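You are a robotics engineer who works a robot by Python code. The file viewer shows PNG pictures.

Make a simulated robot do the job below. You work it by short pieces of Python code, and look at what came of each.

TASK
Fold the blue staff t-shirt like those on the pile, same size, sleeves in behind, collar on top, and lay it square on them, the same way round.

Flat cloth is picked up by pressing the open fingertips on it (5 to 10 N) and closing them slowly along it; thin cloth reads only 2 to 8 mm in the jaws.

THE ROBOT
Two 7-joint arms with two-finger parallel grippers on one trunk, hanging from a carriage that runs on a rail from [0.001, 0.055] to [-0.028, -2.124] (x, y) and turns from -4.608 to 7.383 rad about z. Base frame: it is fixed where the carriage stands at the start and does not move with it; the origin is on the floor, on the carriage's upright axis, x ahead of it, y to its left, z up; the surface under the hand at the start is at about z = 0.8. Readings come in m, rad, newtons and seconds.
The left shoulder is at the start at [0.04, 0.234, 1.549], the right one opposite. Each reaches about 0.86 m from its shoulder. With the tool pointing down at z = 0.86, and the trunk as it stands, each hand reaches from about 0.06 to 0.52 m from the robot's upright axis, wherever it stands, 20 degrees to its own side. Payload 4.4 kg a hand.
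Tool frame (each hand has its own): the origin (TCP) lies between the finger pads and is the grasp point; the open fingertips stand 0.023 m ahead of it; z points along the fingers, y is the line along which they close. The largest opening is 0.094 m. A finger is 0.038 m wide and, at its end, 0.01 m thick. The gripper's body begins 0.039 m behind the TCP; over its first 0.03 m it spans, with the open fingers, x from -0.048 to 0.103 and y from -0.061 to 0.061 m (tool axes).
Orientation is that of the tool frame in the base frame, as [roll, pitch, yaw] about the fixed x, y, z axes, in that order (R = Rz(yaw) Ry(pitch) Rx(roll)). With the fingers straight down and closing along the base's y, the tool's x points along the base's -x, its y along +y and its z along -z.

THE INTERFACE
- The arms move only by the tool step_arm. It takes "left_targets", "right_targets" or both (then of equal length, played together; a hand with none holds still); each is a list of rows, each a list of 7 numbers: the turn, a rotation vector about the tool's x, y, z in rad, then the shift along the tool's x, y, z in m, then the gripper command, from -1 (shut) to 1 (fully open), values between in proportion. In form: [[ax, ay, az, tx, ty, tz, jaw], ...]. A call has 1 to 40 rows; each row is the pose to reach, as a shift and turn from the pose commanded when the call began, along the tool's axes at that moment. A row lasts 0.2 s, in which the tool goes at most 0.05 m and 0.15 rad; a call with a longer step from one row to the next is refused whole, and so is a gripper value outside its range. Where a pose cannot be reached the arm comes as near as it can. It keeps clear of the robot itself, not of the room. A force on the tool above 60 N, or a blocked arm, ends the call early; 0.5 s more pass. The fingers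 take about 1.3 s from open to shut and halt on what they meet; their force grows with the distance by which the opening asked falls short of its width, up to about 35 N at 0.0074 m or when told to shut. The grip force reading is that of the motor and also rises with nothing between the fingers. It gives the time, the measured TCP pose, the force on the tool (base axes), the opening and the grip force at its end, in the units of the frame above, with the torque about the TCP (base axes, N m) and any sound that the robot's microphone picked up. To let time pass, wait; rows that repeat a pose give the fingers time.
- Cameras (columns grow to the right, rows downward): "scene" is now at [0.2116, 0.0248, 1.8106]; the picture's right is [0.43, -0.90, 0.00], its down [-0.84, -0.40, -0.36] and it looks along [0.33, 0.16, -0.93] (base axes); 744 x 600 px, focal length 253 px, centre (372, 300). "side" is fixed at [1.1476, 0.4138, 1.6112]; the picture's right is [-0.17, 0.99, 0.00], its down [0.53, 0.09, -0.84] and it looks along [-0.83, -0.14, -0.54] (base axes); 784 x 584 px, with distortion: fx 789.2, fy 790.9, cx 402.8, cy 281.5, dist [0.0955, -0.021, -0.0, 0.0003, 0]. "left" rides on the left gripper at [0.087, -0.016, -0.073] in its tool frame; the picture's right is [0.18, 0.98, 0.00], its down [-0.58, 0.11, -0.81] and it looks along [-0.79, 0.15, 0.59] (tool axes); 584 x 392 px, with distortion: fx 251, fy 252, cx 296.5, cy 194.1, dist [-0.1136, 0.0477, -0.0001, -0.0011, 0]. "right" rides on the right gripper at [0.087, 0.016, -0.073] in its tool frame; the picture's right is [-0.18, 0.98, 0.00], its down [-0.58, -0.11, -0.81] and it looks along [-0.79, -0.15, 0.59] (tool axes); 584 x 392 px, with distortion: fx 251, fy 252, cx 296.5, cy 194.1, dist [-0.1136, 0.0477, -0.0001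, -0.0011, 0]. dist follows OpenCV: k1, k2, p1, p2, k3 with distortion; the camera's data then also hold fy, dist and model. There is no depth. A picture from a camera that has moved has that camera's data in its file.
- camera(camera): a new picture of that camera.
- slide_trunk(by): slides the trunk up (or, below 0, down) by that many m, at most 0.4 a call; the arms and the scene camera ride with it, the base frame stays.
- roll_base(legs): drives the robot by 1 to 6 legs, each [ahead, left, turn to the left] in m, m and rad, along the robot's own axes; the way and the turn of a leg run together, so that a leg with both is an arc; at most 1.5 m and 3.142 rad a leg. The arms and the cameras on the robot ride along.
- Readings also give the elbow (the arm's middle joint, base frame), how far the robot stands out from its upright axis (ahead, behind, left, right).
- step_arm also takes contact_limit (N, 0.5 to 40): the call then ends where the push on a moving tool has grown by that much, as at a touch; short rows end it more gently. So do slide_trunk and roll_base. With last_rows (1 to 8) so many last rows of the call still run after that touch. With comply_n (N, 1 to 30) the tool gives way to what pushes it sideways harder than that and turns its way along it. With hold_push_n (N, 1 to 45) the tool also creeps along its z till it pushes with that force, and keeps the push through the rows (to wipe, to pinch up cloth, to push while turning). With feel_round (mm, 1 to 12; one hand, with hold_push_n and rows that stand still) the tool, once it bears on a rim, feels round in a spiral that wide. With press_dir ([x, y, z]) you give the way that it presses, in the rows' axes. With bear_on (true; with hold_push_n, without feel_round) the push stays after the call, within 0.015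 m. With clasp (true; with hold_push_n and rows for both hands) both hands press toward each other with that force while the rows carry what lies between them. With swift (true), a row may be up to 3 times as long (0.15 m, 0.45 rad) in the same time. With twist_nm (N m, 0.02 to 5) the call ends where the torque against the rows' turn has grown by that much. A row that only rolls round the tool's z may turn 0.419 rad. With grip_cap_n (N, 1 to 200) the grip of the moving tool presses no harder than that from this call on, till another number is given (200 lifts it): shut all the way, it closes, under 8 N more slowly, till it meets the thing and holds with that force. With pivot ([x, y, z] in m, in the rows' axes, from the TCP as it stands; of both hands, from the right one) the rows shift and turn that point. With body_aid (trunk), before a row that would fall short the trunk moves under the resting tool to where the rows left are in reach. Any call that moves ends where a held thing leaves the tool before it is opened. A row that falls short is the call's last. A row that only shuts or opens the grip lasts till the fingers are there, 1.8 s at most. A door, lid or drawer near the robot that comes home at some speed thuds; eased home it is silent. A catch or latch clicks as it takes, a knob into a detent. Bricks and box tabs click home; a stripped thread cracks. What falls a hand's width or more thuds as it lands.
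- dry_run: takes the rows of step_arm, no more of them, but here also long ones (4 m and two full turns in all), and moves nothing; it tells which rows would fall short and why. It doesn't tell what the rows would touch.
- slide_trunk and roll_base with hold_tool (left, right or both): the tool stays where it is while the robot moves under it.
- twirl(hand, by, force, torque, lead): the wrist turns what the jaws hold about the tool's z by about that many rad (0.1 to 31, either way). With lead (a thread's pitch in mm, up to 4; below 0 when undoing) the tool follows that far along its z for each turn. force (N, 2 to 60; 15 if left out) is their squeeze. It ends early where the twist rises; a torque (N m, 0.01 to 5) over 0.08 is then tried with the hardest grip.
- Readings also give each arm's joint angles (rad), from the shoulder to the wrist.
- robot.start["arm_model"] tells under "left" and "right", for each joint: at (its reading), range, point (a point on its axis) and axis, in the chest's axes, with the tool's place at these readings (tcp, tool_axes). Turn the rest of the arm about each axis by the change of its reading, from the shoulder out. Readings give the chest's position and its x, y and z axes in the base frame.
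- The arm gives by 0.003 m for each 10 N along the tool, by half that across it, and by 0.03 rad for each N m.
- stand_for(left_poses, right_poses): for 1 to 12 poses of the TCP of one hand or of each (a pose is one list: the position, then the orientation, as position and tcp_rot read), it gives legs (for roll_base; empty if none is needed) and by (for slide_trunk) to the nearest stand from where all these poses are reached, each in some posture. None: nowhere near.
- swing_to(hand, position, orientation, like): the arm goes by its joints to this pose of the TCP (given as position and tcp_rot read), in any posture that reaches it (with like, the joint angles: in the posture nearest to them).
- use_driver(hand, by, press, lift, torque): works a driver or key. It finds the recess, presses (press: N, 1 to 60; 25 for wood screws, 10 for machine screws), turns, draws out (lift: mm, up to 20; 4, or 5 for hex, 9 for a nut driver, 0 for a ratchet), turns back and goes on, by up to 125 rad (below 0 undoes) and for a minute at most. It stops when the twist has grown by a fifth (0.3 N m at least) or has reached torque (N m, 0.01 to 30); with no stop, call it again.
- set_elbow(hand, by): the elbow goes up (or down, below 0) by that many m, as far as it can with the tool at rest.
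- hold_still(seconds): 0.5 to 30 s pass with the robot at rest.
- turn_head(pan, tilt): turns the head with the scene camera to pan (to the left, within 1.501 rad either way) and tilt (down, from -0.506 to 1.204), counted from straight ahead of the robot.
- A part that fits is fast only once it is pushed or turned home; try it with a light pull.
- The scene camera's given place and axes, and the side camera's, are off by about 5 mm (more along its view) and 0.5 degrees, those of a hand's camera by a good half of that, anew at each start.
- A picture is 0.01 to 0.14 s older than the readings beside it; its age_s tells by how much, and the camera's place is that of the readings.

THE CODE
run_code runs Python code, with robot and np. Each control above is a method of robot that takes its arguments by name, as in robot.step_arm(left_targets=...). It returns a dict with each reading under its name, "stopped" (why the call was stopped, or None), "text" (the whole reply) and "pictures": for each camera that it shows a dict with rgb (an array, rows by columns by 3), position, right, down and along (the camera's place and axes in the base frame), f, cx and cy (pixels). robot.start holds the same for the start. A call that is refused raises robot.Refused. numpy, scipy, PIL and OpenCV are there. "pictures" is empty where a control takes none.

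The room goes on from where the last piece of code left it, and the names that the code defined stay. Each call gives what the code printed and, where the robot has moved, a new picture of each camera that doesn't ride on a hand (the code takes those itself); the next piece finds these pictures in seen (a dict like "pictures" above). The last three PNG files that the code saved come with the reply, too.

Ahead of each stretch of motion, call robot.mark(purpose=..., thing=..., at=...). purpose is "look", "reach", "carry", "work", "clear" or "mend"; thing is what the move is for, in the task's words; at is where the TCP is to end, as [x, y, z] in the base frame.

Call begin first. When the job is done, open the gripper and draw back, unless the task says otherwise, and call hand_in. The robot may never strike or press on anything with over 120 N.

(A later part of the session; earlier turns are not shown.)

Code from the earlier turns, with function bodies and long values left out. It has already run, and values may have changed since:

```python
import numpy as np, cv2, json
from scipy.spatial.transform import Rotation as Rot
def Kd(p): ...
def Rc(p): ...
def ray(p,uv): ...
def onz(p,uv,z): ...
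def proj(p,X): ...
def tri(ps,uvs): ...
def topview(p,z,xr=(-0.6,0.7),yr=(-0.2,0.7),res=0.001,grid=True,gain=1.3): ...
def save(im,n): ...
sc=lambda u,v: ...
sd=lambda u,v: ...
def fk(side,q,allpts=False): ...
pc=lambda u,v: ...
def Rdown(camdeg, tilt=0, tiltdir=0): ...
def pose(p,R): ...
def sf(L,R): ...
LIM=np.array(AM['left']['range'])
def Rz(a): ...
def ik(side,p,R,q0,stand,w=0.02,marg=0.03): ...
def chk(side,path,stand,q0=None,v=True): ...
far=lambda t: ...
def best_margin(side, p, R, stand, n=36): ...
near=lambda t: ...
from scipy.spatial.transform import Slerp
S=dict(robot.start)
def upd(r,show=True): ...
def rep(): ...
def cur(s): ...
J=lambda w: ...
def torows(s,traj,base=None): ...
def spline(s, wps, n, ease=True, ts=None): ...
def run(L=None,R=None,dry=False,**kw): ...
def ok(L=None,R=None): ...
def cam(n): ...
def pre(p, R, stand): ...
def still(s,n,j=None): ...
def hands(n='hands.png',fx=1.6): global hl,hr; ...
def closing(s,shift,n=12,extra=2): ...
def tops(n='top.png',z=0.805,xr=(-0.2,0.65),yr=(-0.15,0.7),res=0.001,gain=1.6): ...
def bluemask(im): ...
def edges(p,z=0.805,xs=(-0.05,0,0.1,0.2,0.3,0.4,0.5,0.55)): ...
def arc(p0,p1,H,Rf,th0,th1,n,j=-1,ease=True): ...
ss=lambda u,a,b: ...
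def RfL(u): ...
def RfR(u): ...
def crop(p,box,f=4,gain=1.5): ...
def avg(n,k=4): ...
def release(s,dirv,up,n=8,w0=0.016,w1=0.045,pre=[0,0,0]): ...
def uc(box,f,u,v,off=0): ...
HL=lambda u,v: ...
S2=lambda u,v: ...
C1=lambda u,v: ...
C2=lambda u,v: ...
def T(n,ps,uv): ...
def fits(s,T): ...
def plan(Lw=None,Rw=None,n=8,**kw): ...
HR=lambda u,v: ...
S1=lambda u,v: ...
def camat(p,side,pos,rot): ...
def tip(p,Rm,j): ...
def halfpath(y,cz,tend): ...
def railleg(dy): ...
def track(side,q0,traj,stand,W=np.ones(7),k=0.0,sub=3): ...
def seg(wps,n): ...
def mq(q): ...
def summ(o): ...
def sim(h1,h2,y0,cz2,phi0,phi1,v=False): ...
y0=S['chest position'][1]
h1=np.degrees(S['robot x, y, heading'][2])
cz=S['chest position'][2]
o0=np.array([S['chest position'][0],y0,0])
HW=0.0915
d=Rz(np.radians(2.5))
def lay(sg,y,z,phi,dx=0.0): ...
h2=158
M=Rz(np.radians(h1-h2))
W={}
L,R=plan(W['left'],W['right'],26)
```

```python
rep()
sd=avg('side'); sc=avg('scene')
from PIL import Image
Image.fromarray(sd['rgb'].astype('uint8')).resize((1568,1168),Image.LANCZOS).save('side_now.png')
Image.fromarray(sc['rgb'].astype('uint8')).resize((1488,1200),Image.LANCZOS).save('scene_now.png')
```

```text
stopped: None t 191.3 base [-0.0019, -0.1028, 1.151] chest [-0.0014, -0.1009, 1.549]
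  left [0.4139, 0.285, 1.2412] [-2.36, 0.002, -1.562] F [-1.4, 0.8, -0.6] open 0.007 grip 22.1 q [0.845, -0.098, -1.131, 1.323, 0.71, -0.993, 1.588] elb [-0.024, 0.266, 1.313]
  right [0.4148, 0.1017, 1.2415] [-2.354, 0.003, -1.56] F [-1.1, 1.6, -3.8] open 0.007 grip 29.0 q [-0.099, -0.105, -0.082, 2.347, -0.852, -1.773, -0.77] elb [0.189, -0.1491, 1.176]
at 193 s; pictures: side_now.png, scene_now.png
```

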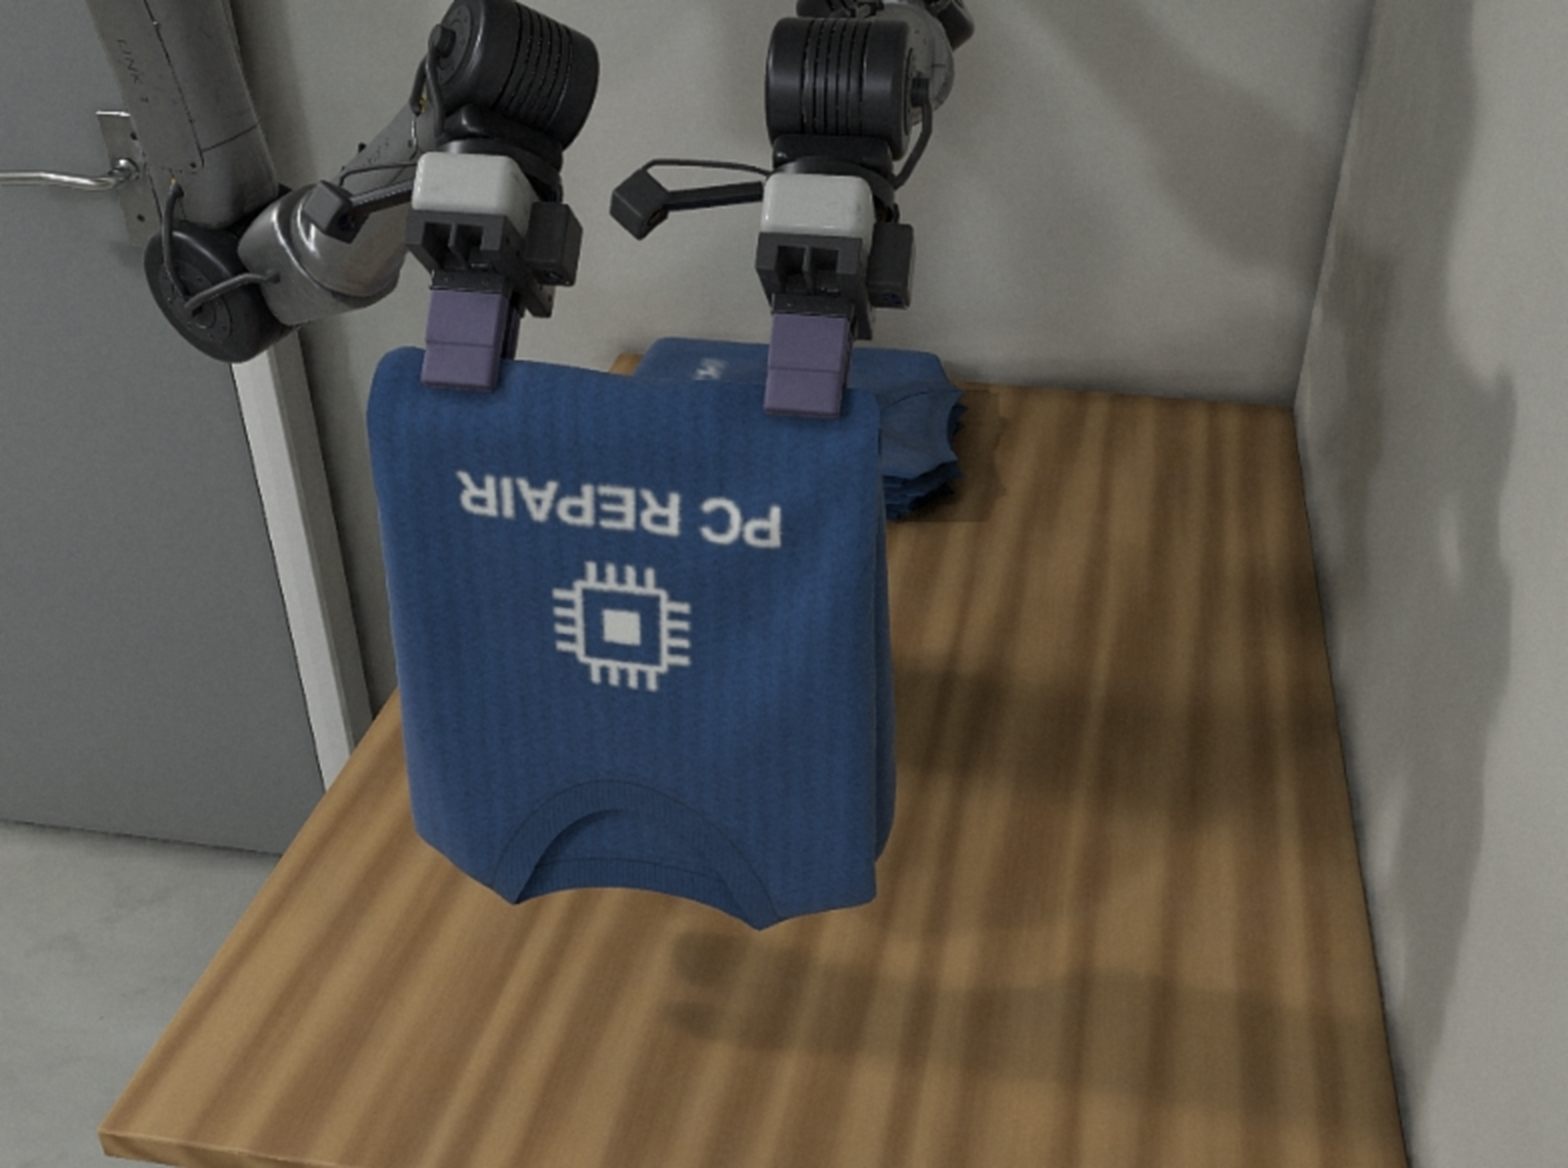

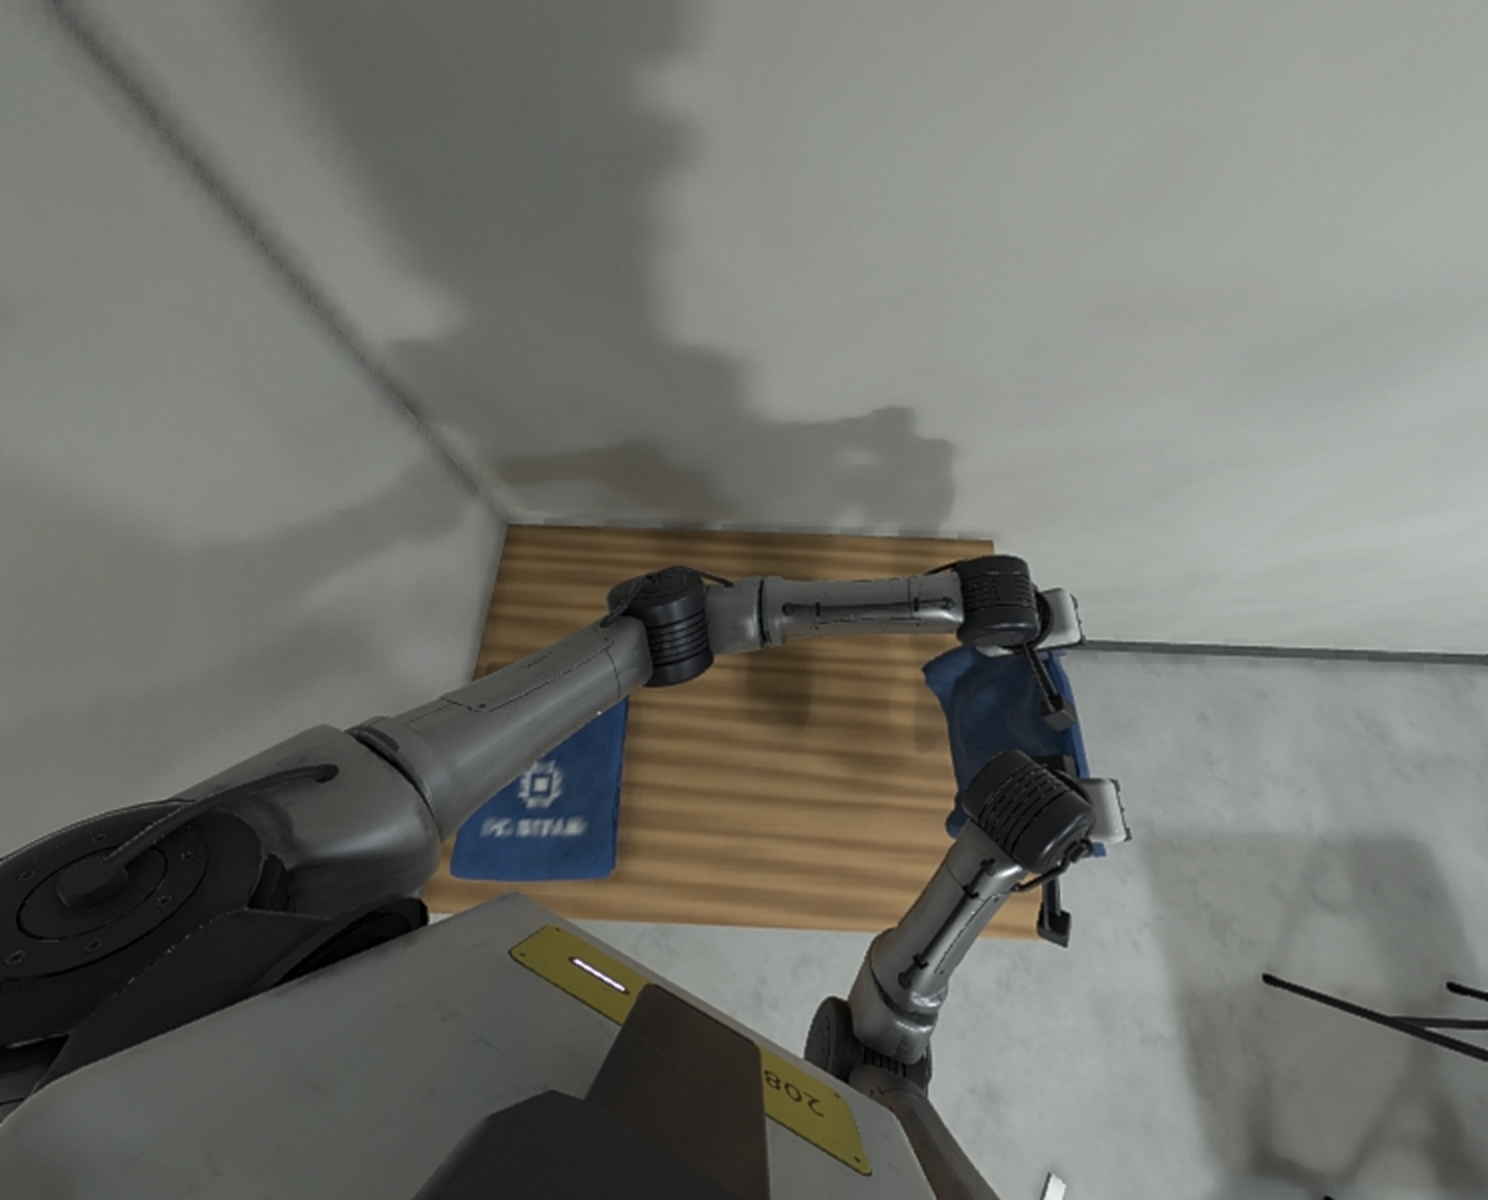

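```python
def onx(p,uv,x):
    r=ray(p,uv); o=np.array(p['position']); t=(x-o[0])/r[:,0]
    return o+r*t[:,None]
pts={'tipR':(516,904),'tipL':(760,930),'shR':(414,830),'shL':(876,900),'topR':(374,372),'topL':(880,400),'midR':(392,620),'midL':(884,650),'logo':(622,626),'fingR':(460,386),'fingL':(803,414),'crease':(630,376),'neckback':(630,888),'txtR':(460,490),'txtL':(780,528)}
for x in (0.43,0.445,0.46):
    print('x',x)
    for k,v in pts.items(): print('  ',k,onx(sd,[(v[0]/2-0.25,v[1]/2-0.25)],x)[0].round(4))
for s in ('left','right'):
    p,Rm=cur(s); t=p+0.023*Rm[:,2]; print(s,'tip',t.round(4),proj(sd,[t])*2, 'upper tip', proj(sd,[t+Rm[:,1]*0.0135*np.sign(Rm[2,1])])*2)
b=np.array(S['robot x, y, heading']); 
for h2 in (158,158.5):
  da=np.radians(h2)-b[2]
  for s,sg in (('left',-1),('right',1)):
    p,Rm=cur(s); o=np.array([b[0],b[1],0]); p2=Rz(da)@(p-o)+o; R2=Rz(da)@Rm
    w=lay(sg,0.32,1.225,45)
    print(h2,s,p2.round(4),w[0].round(4),np.degrees(Rot.from_matrix(R2.T@w[1]).magnitude()).round(2))
```

```text
x 0.43
   tipR [0.43   0.0953 0.8531]
   tipL [0.43   0.2596 0.8572]
   shR [0.43   0.0324 0.9087]
   shL [0.43   0.3343 0.8963]
   topR [0.43   0.0561 1.2372]
   topL [0.43   0.3281 1.2447]
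   midR [0.43   0.0416 1.0748]
   midL [0.43   0.3344 1.0887]
   logo [0.43   0.1821 1.087 ]
   fingR [0.43   0.1032 1.2332]
   fingL [0.43   0.2882 1.2333]
   crease [0.43   0.197  1.2472]
   neckback [0.43   0.1744 0.8801]
   txtR [0.43   0.095  1.1687]
   txtL [0.43   0.2755 1.163 ]
x 0.445
   tipR [0.445 0.102 0.869]
   tipL [0.445  0.2629 0.873 ]
   shR [0.445  0.0404 0.9234]
   shL [0.445  0.336  0.9112]
   topR [0.445  0.0636 1.245 ]
   topL [0.445  0.3299 1.2524]
   midR [0.445  0.0494 1.086 ]
   midL [0.445  0.336  1.0997]
   logo [0.445 0.187 1.098]
   fingR [0.445  0.1097 1.2411]
   fingL [0.445  0.2909 1.2412]
   crease [0.445  0.2015 1.2548]
   neckback [0.445  0.1794 0.8954]
   txtR [0.445  0.1017 1.1779]
   txtL [0.445  0.2784 1.1723]
x 0.46
   tipR [0.46   0.1086 0.8848]
   tipL [0.46   0.2661 0.8887]
   shR [0.46   0.0483 0.938 ]
   shL [0.46   0.3376 0.9261]
   topR [0.46   0.0711 1.2528]
   topL [0.46   0.3317 1.2601]
   midR [0.46   0.0572 1.0972]
   midL [0.46   0.3377 1.1106]
   logo [0.46   0.1918 1.1089]
   fingR [0.46   0.1162 1.249 ]
   fingL [0.46   0.2935 1.2491]
   crease [0.46   0.206  1.2624]
   neckback [0.46   0.1844 0.9107]
   txtR [0.46   0.1083 1.1872]
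   txtL [0.46   0.2813 1.1817]
left tip [0.4301 0.2852 1.2249] [[796.66951379 427.56923883]] upper tip [[793.46570691 419.74905316]]
right tip [0.4311 0.1019 1.2253] [[458.33454955 399.62644542]] upper tip [[449.83196337 391.39030686]]
158 left [-0.4043  0.2988  1.2412] [-0.4017  0.2998  1.2413] 0.25
158 right [-0.2212  0.3063  1.2415] [-0.2188  0.3077  1.2413] 0.27
158.5 left [-0.4078  0.2953  1.2412] [-0.4017  0.2998  1.2413] 0.61
158.5 right [-0.2248  0.3044  1.2415] [-0.2188  0.3077  1.2413] 0.7
at 193 s; pictures: none, as the robot has not moved
```

```python
hl,hr=avg('left'),avg('right')
save(np.vstack([crop(hl,(0,0,584,392),2,1.5),crop(hr,(0,0,584,392),2,1.5)]),'hands.png')
save(crop(sc,(440,300,580,450),8,1.8),'sc_crop.png')
print(sc['position'],sc['along'])
```

```text
[0.0624 0.1023 1.8109] [-0.0104  0.3622 -0.9321]
at 193 s; pictures: hands.png, sc_crop.png
```

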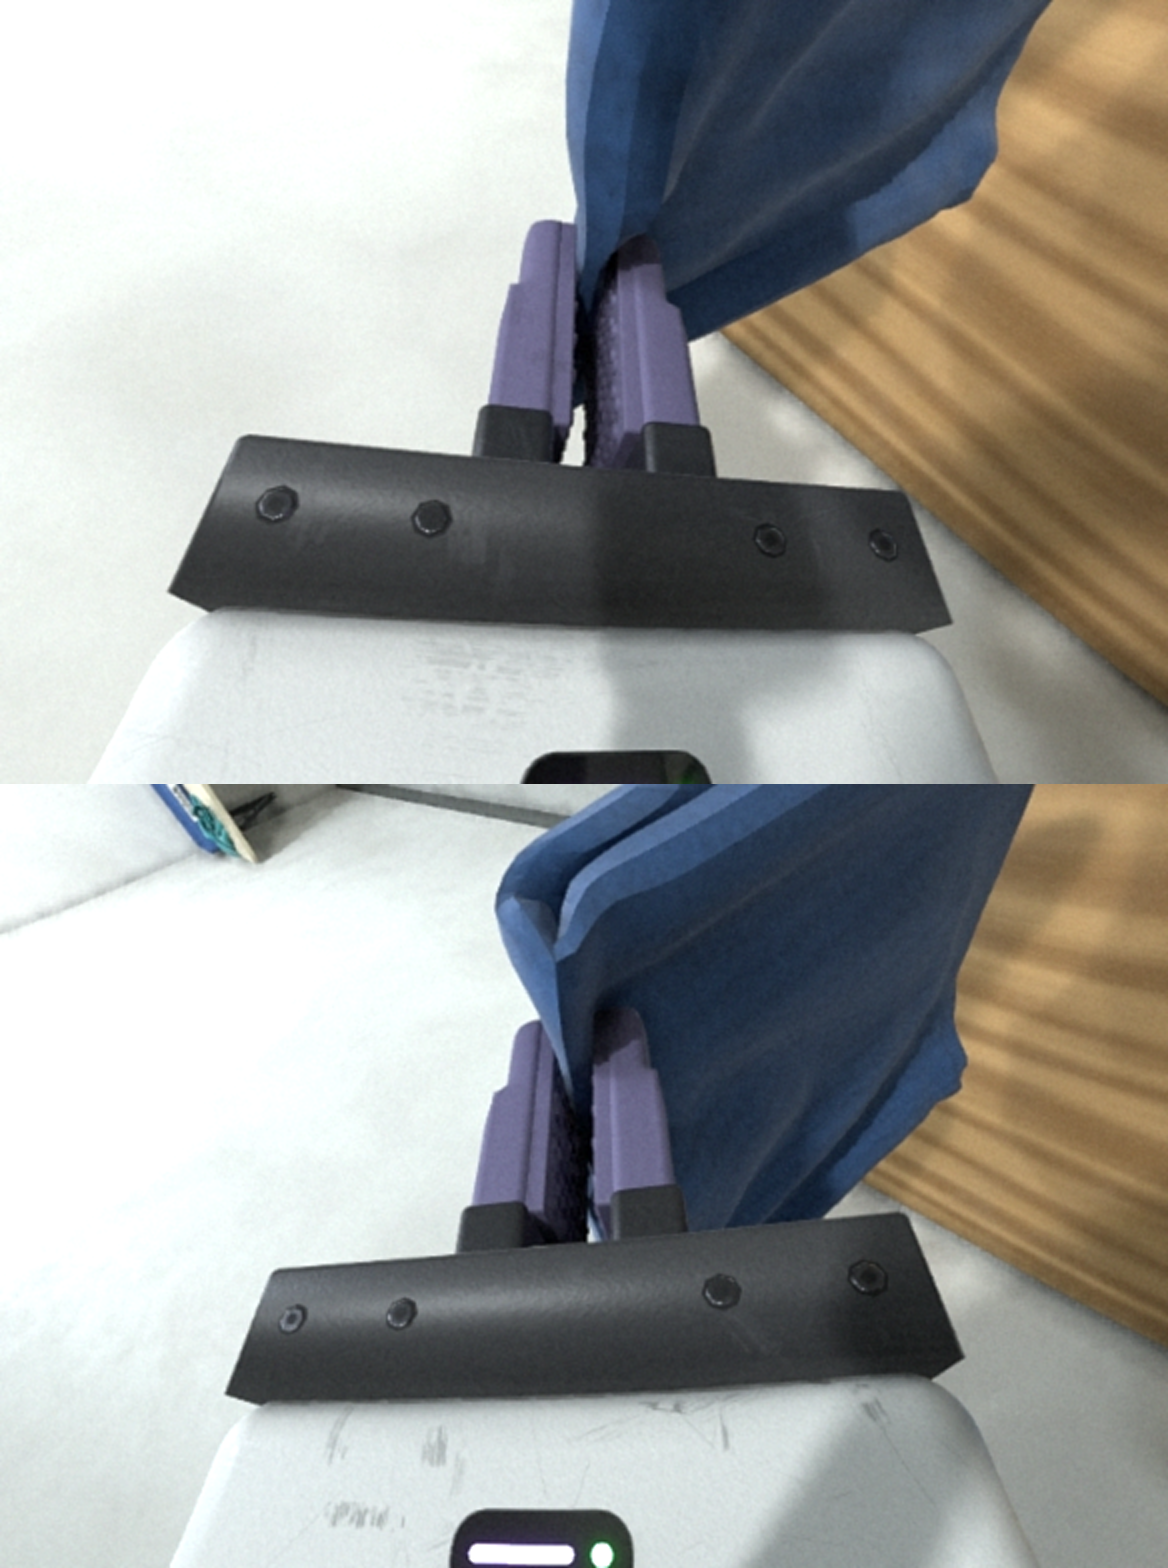

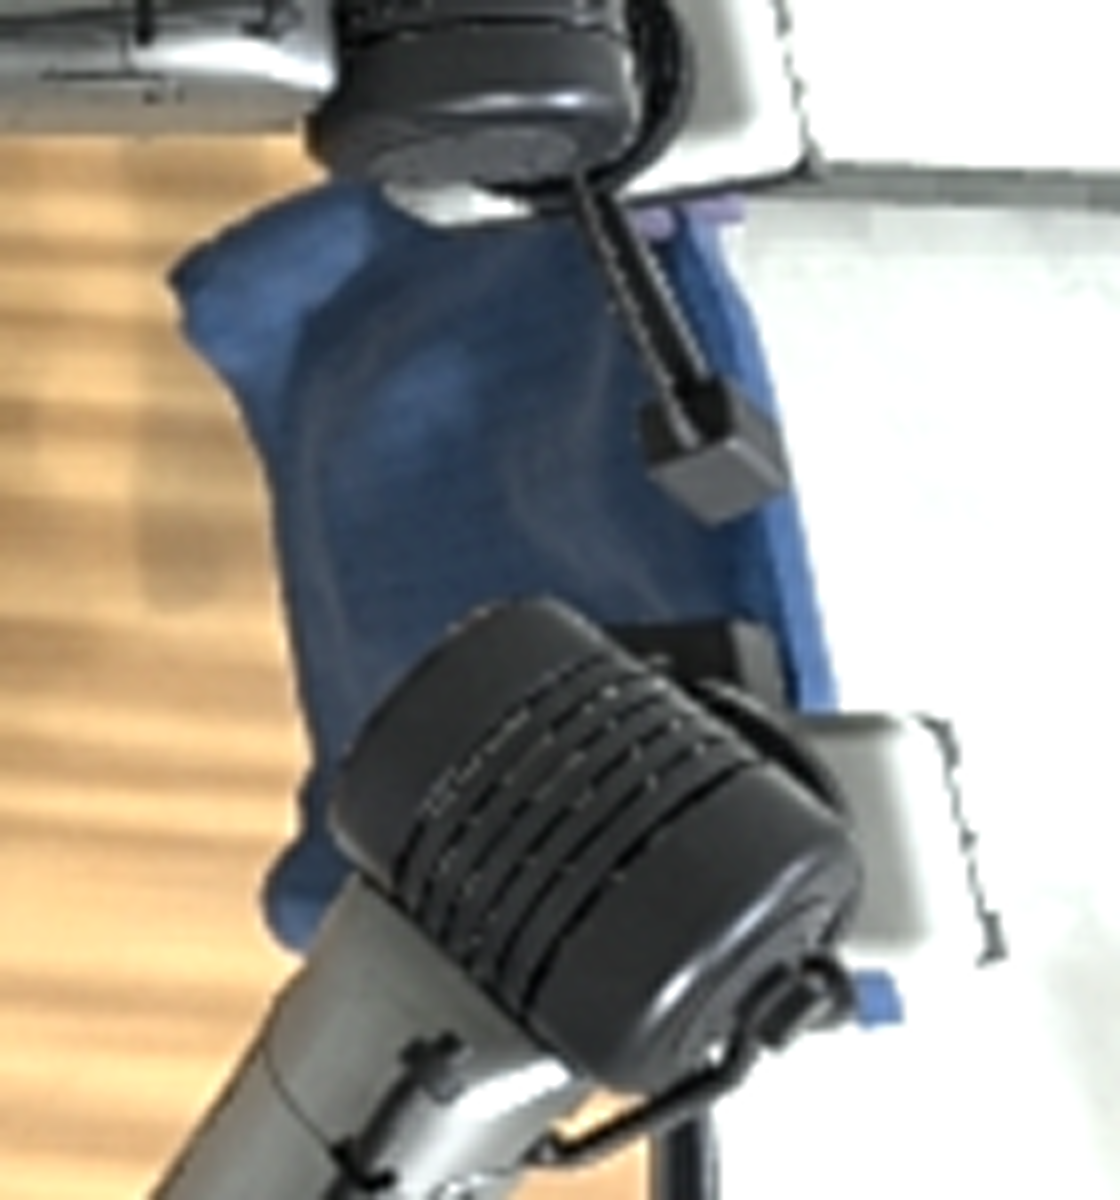

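```python
print(tri([hl,hr,sc],[[(485,99)],[(479,152)],[(440+172/8,300+280/8)]]))
print(tri([hl,hr,sc],[[(497,78)],[(482,138)],[(440+185/8,300+335/8)]]))
for nm,p,uv in (('l',hl,(485,99)),('l2',hl,(497,78)),('r',hr,(479,152)),('r2',hr,(482,138)),('sc',sc,(461.5,335)),('sc2',sc,(473,413))):
    print(nm,[onz(p,[uv],z)[0].round(3).tolist() for z in (0.86,0.88,0.90,0.92,0.94)])
```

```text
(array([0.37626089, 0.3209317 , 0.92606765]), [np.float64(0.001580191281667152), np.float64(0.0008918083997404655), np.float64(0.0010897563789423876)])
(array([0.38162864, 0.29706837, 0.92275444]), [np.float64(0.002092822857381117), np.float64(0.001471172728855748), np.float64(0.0019014861070549248)])
l [[0.378, 0.341, 0.86], [0.378, 0.335, 0.88], [0.377, 0.328, 0.9], [0.377, 0.322, 0.92], [0.377, 0.315, 0.94]]
l2 [[0.384, 0.311, 0.86], [0.384, 0.306, 0.88], [0.383, 0.301, 0.9], [0.383, 0.296, 0.92], [0.383, 0.291, 0.94]]
r [[0.381, 0.38, 0.86], [0.379, 0.362, 0.88], [0.378, 0.345, 0.9], [0.377, 0.327, 0.92], [0.375, 0.31, 0.94]]
r2 [[0.388, 0.349, 0.86], [0.386, 0.333, 0.88], [0.384, 0.317, 0.9], [0.382, 0.301, 0.92], [0.381, 0.285, 0.94]]
sc [[0.399, 0.338, 0.86], [0.392, 0.333, 0.88], [0.384, 0.328, 0.9], [0.377, 0.323, 0.92], [0.37, 0.318, 0.94]]
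sc2 [[0.411, 0.065, 0.86], [0.404, 0.066, 0.88], [0.396, 0.066, 0.9], [0.389, 0.067, 0.92], [0.382, 0.068, 0.94]]
at 193 s; pictures: none, as the robot has not moved
```

```python
robot.mark(purpose='carry',thing='folded blue staff t-shirt, to the pile',at=[-0.31,0.30,1.24])
b=S['robot x, y, heading']
r=robot.roll_base(legs=[[0,0,float(np.radians(157.6)-b[2])]]); upd(r); print(r['text'][:400])
import time; time.sleep(1.5)
sd=avg('side'); sc=avg('scene')
save(crop(sd,(200,0,620,330),4,1.7),'side_crop.png')
```

```text
stopped: None t 196.8 base [-0.001, -0.0981, 2.738] chest [-0.0013, -0.101, 1.549]
  left [-0.3934, 0.3092, 1.2412] [-2.358, 0.004, 0.021] F [0.1, -1.4, -0.1] open 0.007 grip 21.0 q [0.845, -0.098, -1.131, 1.321, 0.71, -0.99, 1.585] elb [-0.367, -0.128, 1.313]
  right [-0.2099, 0.3121, 1.2415] [-2.353, 0.005, 0.023] F [-1.5, -0.3, -3.1] open 0.0068 grip 28.0 q [-0.101, -0.105, -0.084, 2.346, -0.853, -1.773, -0.766] elb [0.044, 0.089, 1.176]
clock: 196.8
left_position: [-0.3934, 0.3092, 1.2412]
left_tcp_rot: [-2.358, 0.004, 0.021]
left_ft_force: [0.1, -1.4, -0.1]
left_ft_torque: [0.14, 0.18, 0.03]
left_opening: 0.007
left_finger_force: 21.0
left_joint angles: [0.845, -0.098, -1.131, 1.321, 0.71, -0.99, 1.585]
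left_elbow: [-0.367, -0.128, 1.313]
right_position: [-0.2099, 0.3121, 1.2415]
right_tcp_rot: [-2.353, 0.005, 0.023]
right_ft_fo
at 199 s; pictures: scene, side, side_crop.png
```

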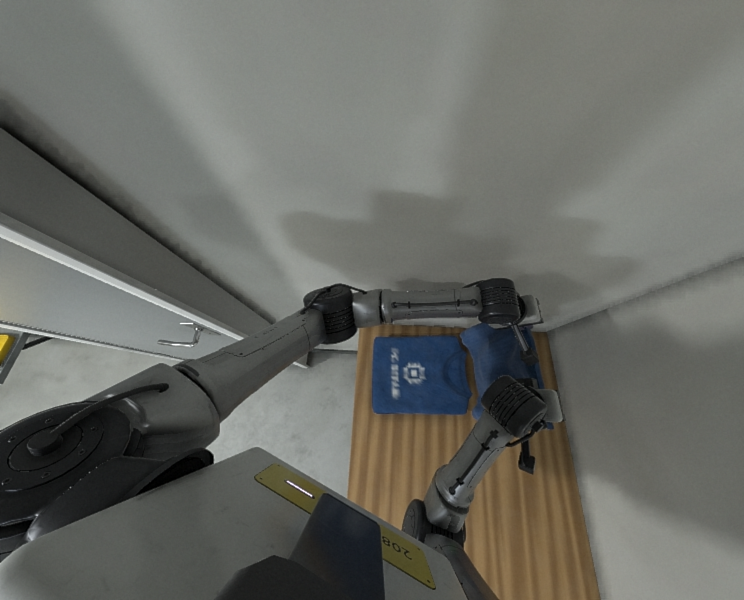

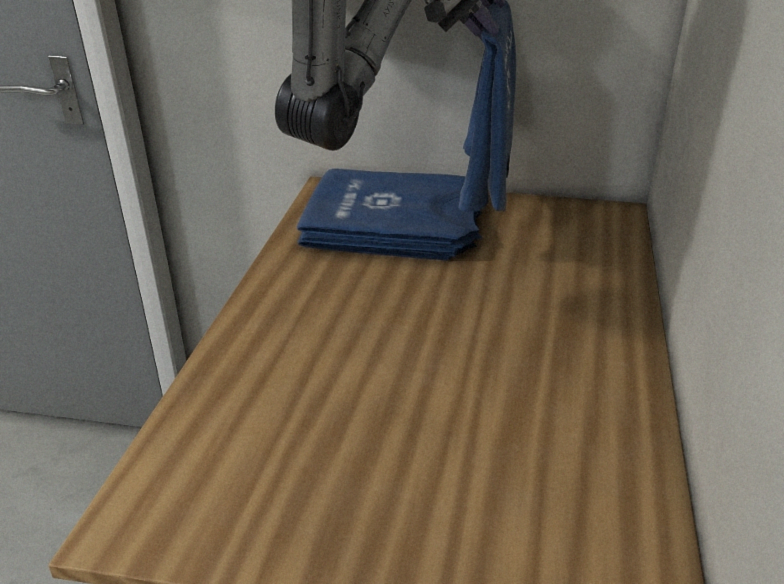

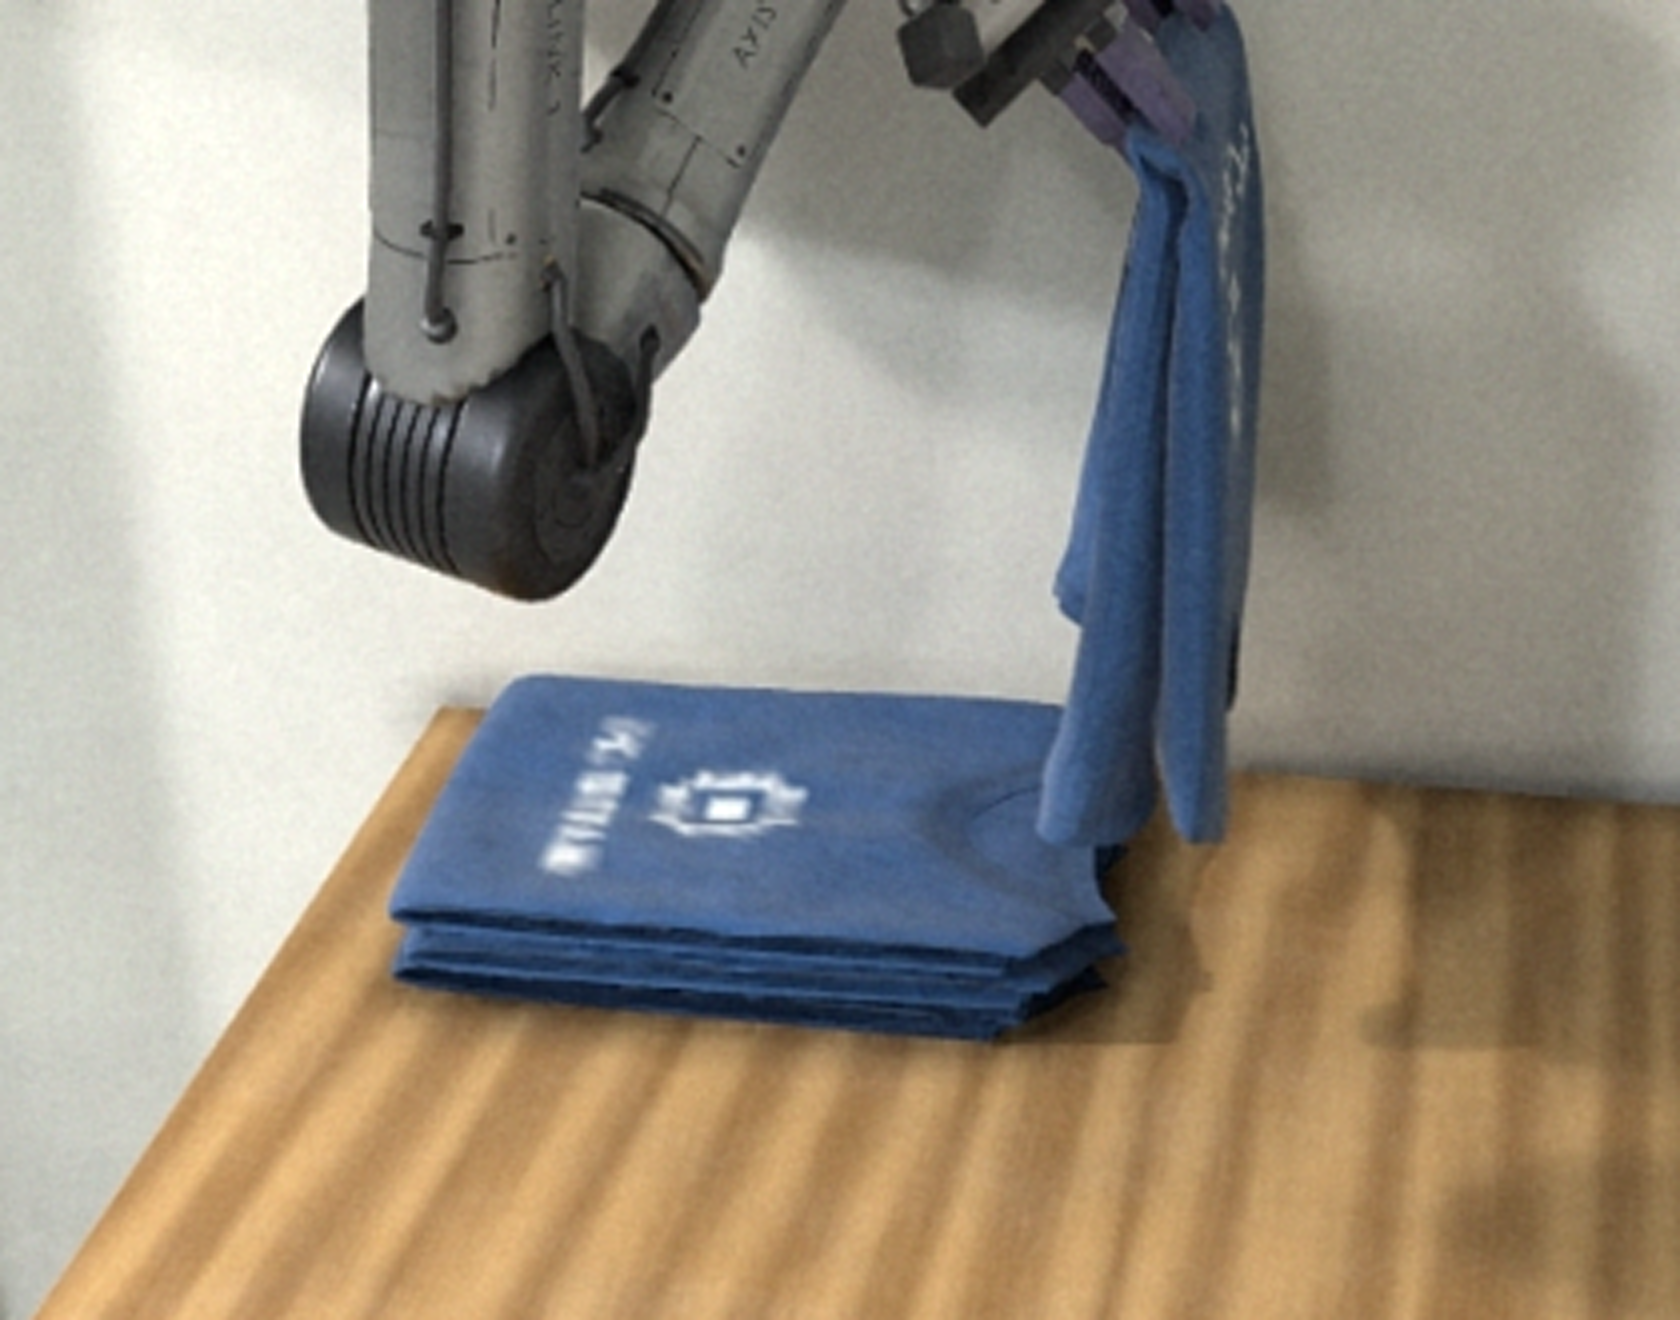

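```python
sd_pre,sc_pre=sd,sc
hl,hr=avg('left'),avg('right')
xr=(-0.52,-0.1); yr=(-0.12,0.42)
save(np.hstack([topview(sc,0.852,xr,yr,0.0006,gain=1.7),topview(sd,0.852,xr,yr,0.0006,gain=1.7)]),'top.png')
save(np.vstack([crop(hl,(0,0,584,392),2,1.4),crop(hr,(0,0,584,392),2,1.4)]),'hands.png')
def c2(u,v,box=(200,0),f=4): return (box[0]+(u+0.5)/f-0.5,box[1]+(v+0.5)/f-0.5)
for k,(u,v,x) in {'hem near corner':(1040,835,-0.17),'hem near b':(1150,815,-0.17),'sh near':(1205,842,-0.16),'hem far':(1058,600,-0.43),'collar far':(1232,700,-0.37),'pile near sh':(1003,958,-0.17),'pile near tip':(1116,920,-0.23),'pile near fold':(390,912,-0.16),'pile far fold':(515,678,-0.435),'top':(1140,140,-0.16)}.items():
    print(k,onx(sd,[c2(u,v)],x)[0].round(3))
```

```text
hem near corner [-0.17   0.294  0.924]
hem near b [-0.17   0.345  0.938]
sh near [-0.16   0.371  0.932]
hem far [-0.43   0.275  0.929]
collar far [-0.37   0.373  0.906]
pile near sh [-0.17   0.279  0.856]
pile near tip [-0.23   0.328  0.849]
pile near fold [-0.16  -0.023  0.858]
pile far fold [-0.435 -0.03   0.858]
top [-0.16   0.323  1.246]
at 199 s; pictures: top.png, hands.png
```

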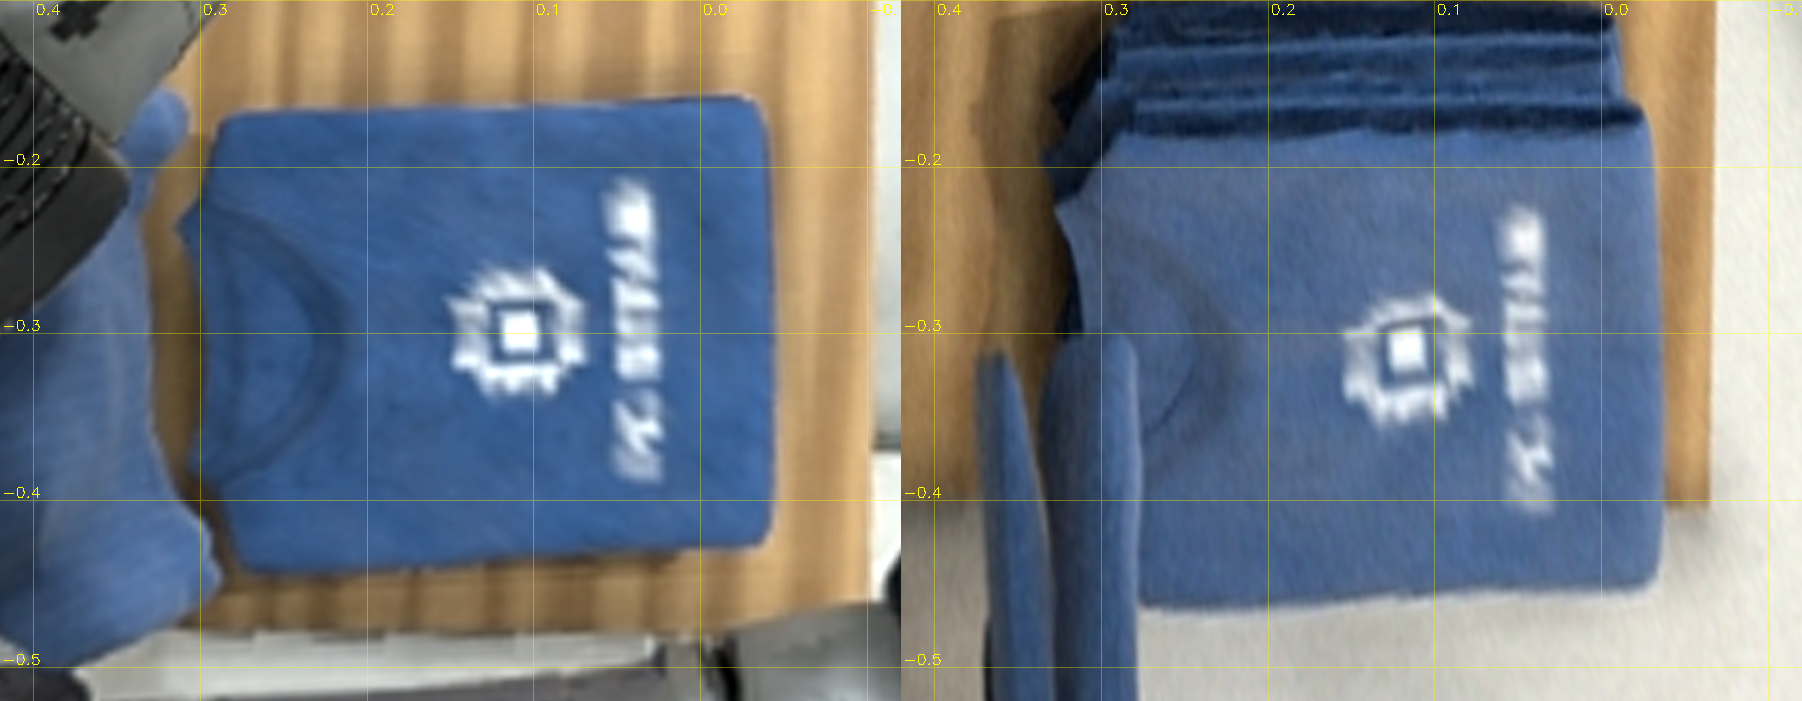

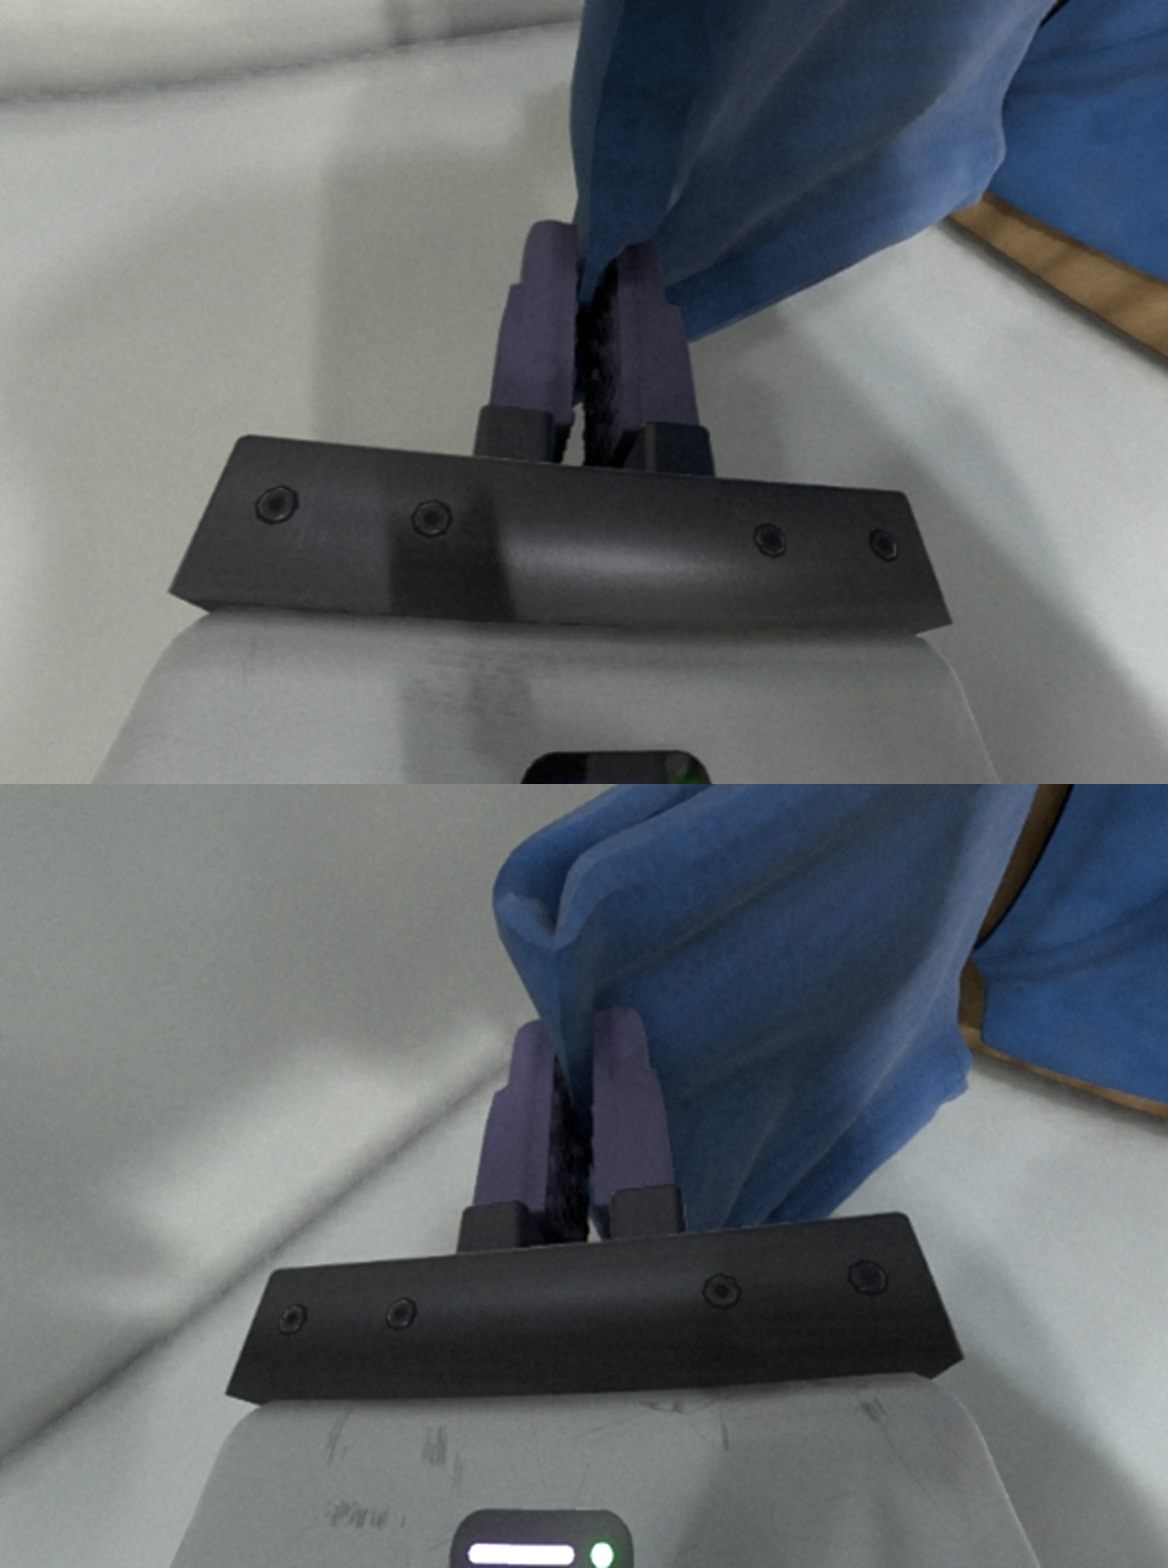

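```python
DX=-0.002
path=[(0.343,1.175,45),(0.275,1.137,45),(0.195,1.072,46),(0.10,0.982,50),(0.0,0.885,55),(-0.02,0.876,55),(-0.055,0.885,55),(-0.075,0.94,50)]
b=S['robot x, y, heading']
for cz in (1.549,1.50,1.46,1.60):
  for s,sg in (('left',-1),('right',1)):
    w=[cur(s)]+[lay(sg,*a,DX)[:2] for a in path]
    o=track(s,S[s+'_joint angles'],seg(w,40),(-0.101,np.degrees(b[2]),cz),k=0.02)
    print(cz,s,summ(o),'q end',o[29][0].round(2),o[34][0].round(2),'elb',o[29][2].round(2))
Lw=[lay(-1,*a,DX) for a in path]; Rw=[lay(1,*a,DX) for a in path]
L,R=plan(Lw,Rw,24); print(len(L)); ok(L,R)
print(LIM)
```

```text
1.549 left err 0.000 marg 0.25(j2) elbx -0.38 elby -0.11 q end [ 0.67  0.43 -2.01  1.08  1.13  0.38  1.39] [ 0.66  0.53 -1.99  1.17  1.11  0.38  1.36] elb [-0.37 -0.34  1.26]
1.549 right err 0.013 marg 0.00(j2) elbx -0.07 elby 0.10 q end [-0.03 -0.4  -0.74  0.58 -1.15 -1.56  0.88] [ 0.2  -0.4  -1.65  0.45 -0.16 -1.74  1.13] elb [-0.02 -0.02  1.21]
1.5 left err 0.000 marg 0.26(j2) elbx -0.38 elby -0.11 q end [ 0.6   0.58 -1.75  1.33  1.08  0.16  1.26] [ 0.6   0.67 -1.76  1.41  1.06  0.18  1.26] elb [-0.37 -0.39  1.22]
1.5 right err 0.000 marg 0.00(j2) elbx 0.01 elby 0.11 q end [-0.23 -0.4  -0.59  0.97 -1.4  -1.56  0.63] [-0.18 -0.4  -0.77  0.9  -1.25 -1.68  0.7 ] elb [ 0.04 -0.04  1.17]
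1.46 left err 0.000 marg 0.27(j2) elbx -0.38 elby -0.11 q end [ 0.5   0.66 -1.52  1.5   1.01 -0.02  1.21] [ 0.5   0.75 -1.55  1.57  1.02  0.02  1.21] elb [-0.35 -0.43  1.18]
1.46 right err 0.000 marg 0.00(j2) elbx -0.02 elby 0.12 q end [-0.3  -0.37 -0.66  1.18 -1.39 -1.63  0.5 ] [-0.28 -0.4  -0.74  1.11 -1.36 -1.7   0.55] elb [ 0.06 -0.04  1.13]
1.6 left err 0.000 marg 0.22(j2) elbx -0.38 elby -0.11 q end [ 0.63  0.23 -2.24  0.7   1.13  0.59  1.62] [ 0.64  0.35 -2.2   0.84  1.13  0.58  1.54] elb [-0.34 -0.28  1.29]
1.6 right err 0.061 marg 0.01(j2) elbx -0.07 elby 0.10 q end [ 0.18 -0.39 -1.56  0.31 -0.26 -1.53  1.15] [ 0.17 -0.39 -1.56  0.31 -0.26 -1.5   1.16] elb [-0.07 -0.    1.27]
36
dry: right hand would fall short: row 20, 22, 23, 24, 25, 26, 27, 28, 29, 30, 31, 32, 33, 34, 35, 36 (row 20: the arm would meet the robot's body; short by 0.022 m and 0.017 rad; no clear posture reaches the last pose from here; it does with the tool turned by [-0.262, -0.017, 0.0] rad about the base axes; with body_aid the robot looks for a place from which the rows are in reach)
[[-1.15192  2.96706]
 [-0.40143  2.56563]
 [-2.56563  2.56563]
 [ 0.03491  2.51327]
 [-2.86234  2.86234]
 [-2.00713  2.00713]
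 [-3.00197  3.00197]]
at 199 s; pictures: scene, side
```

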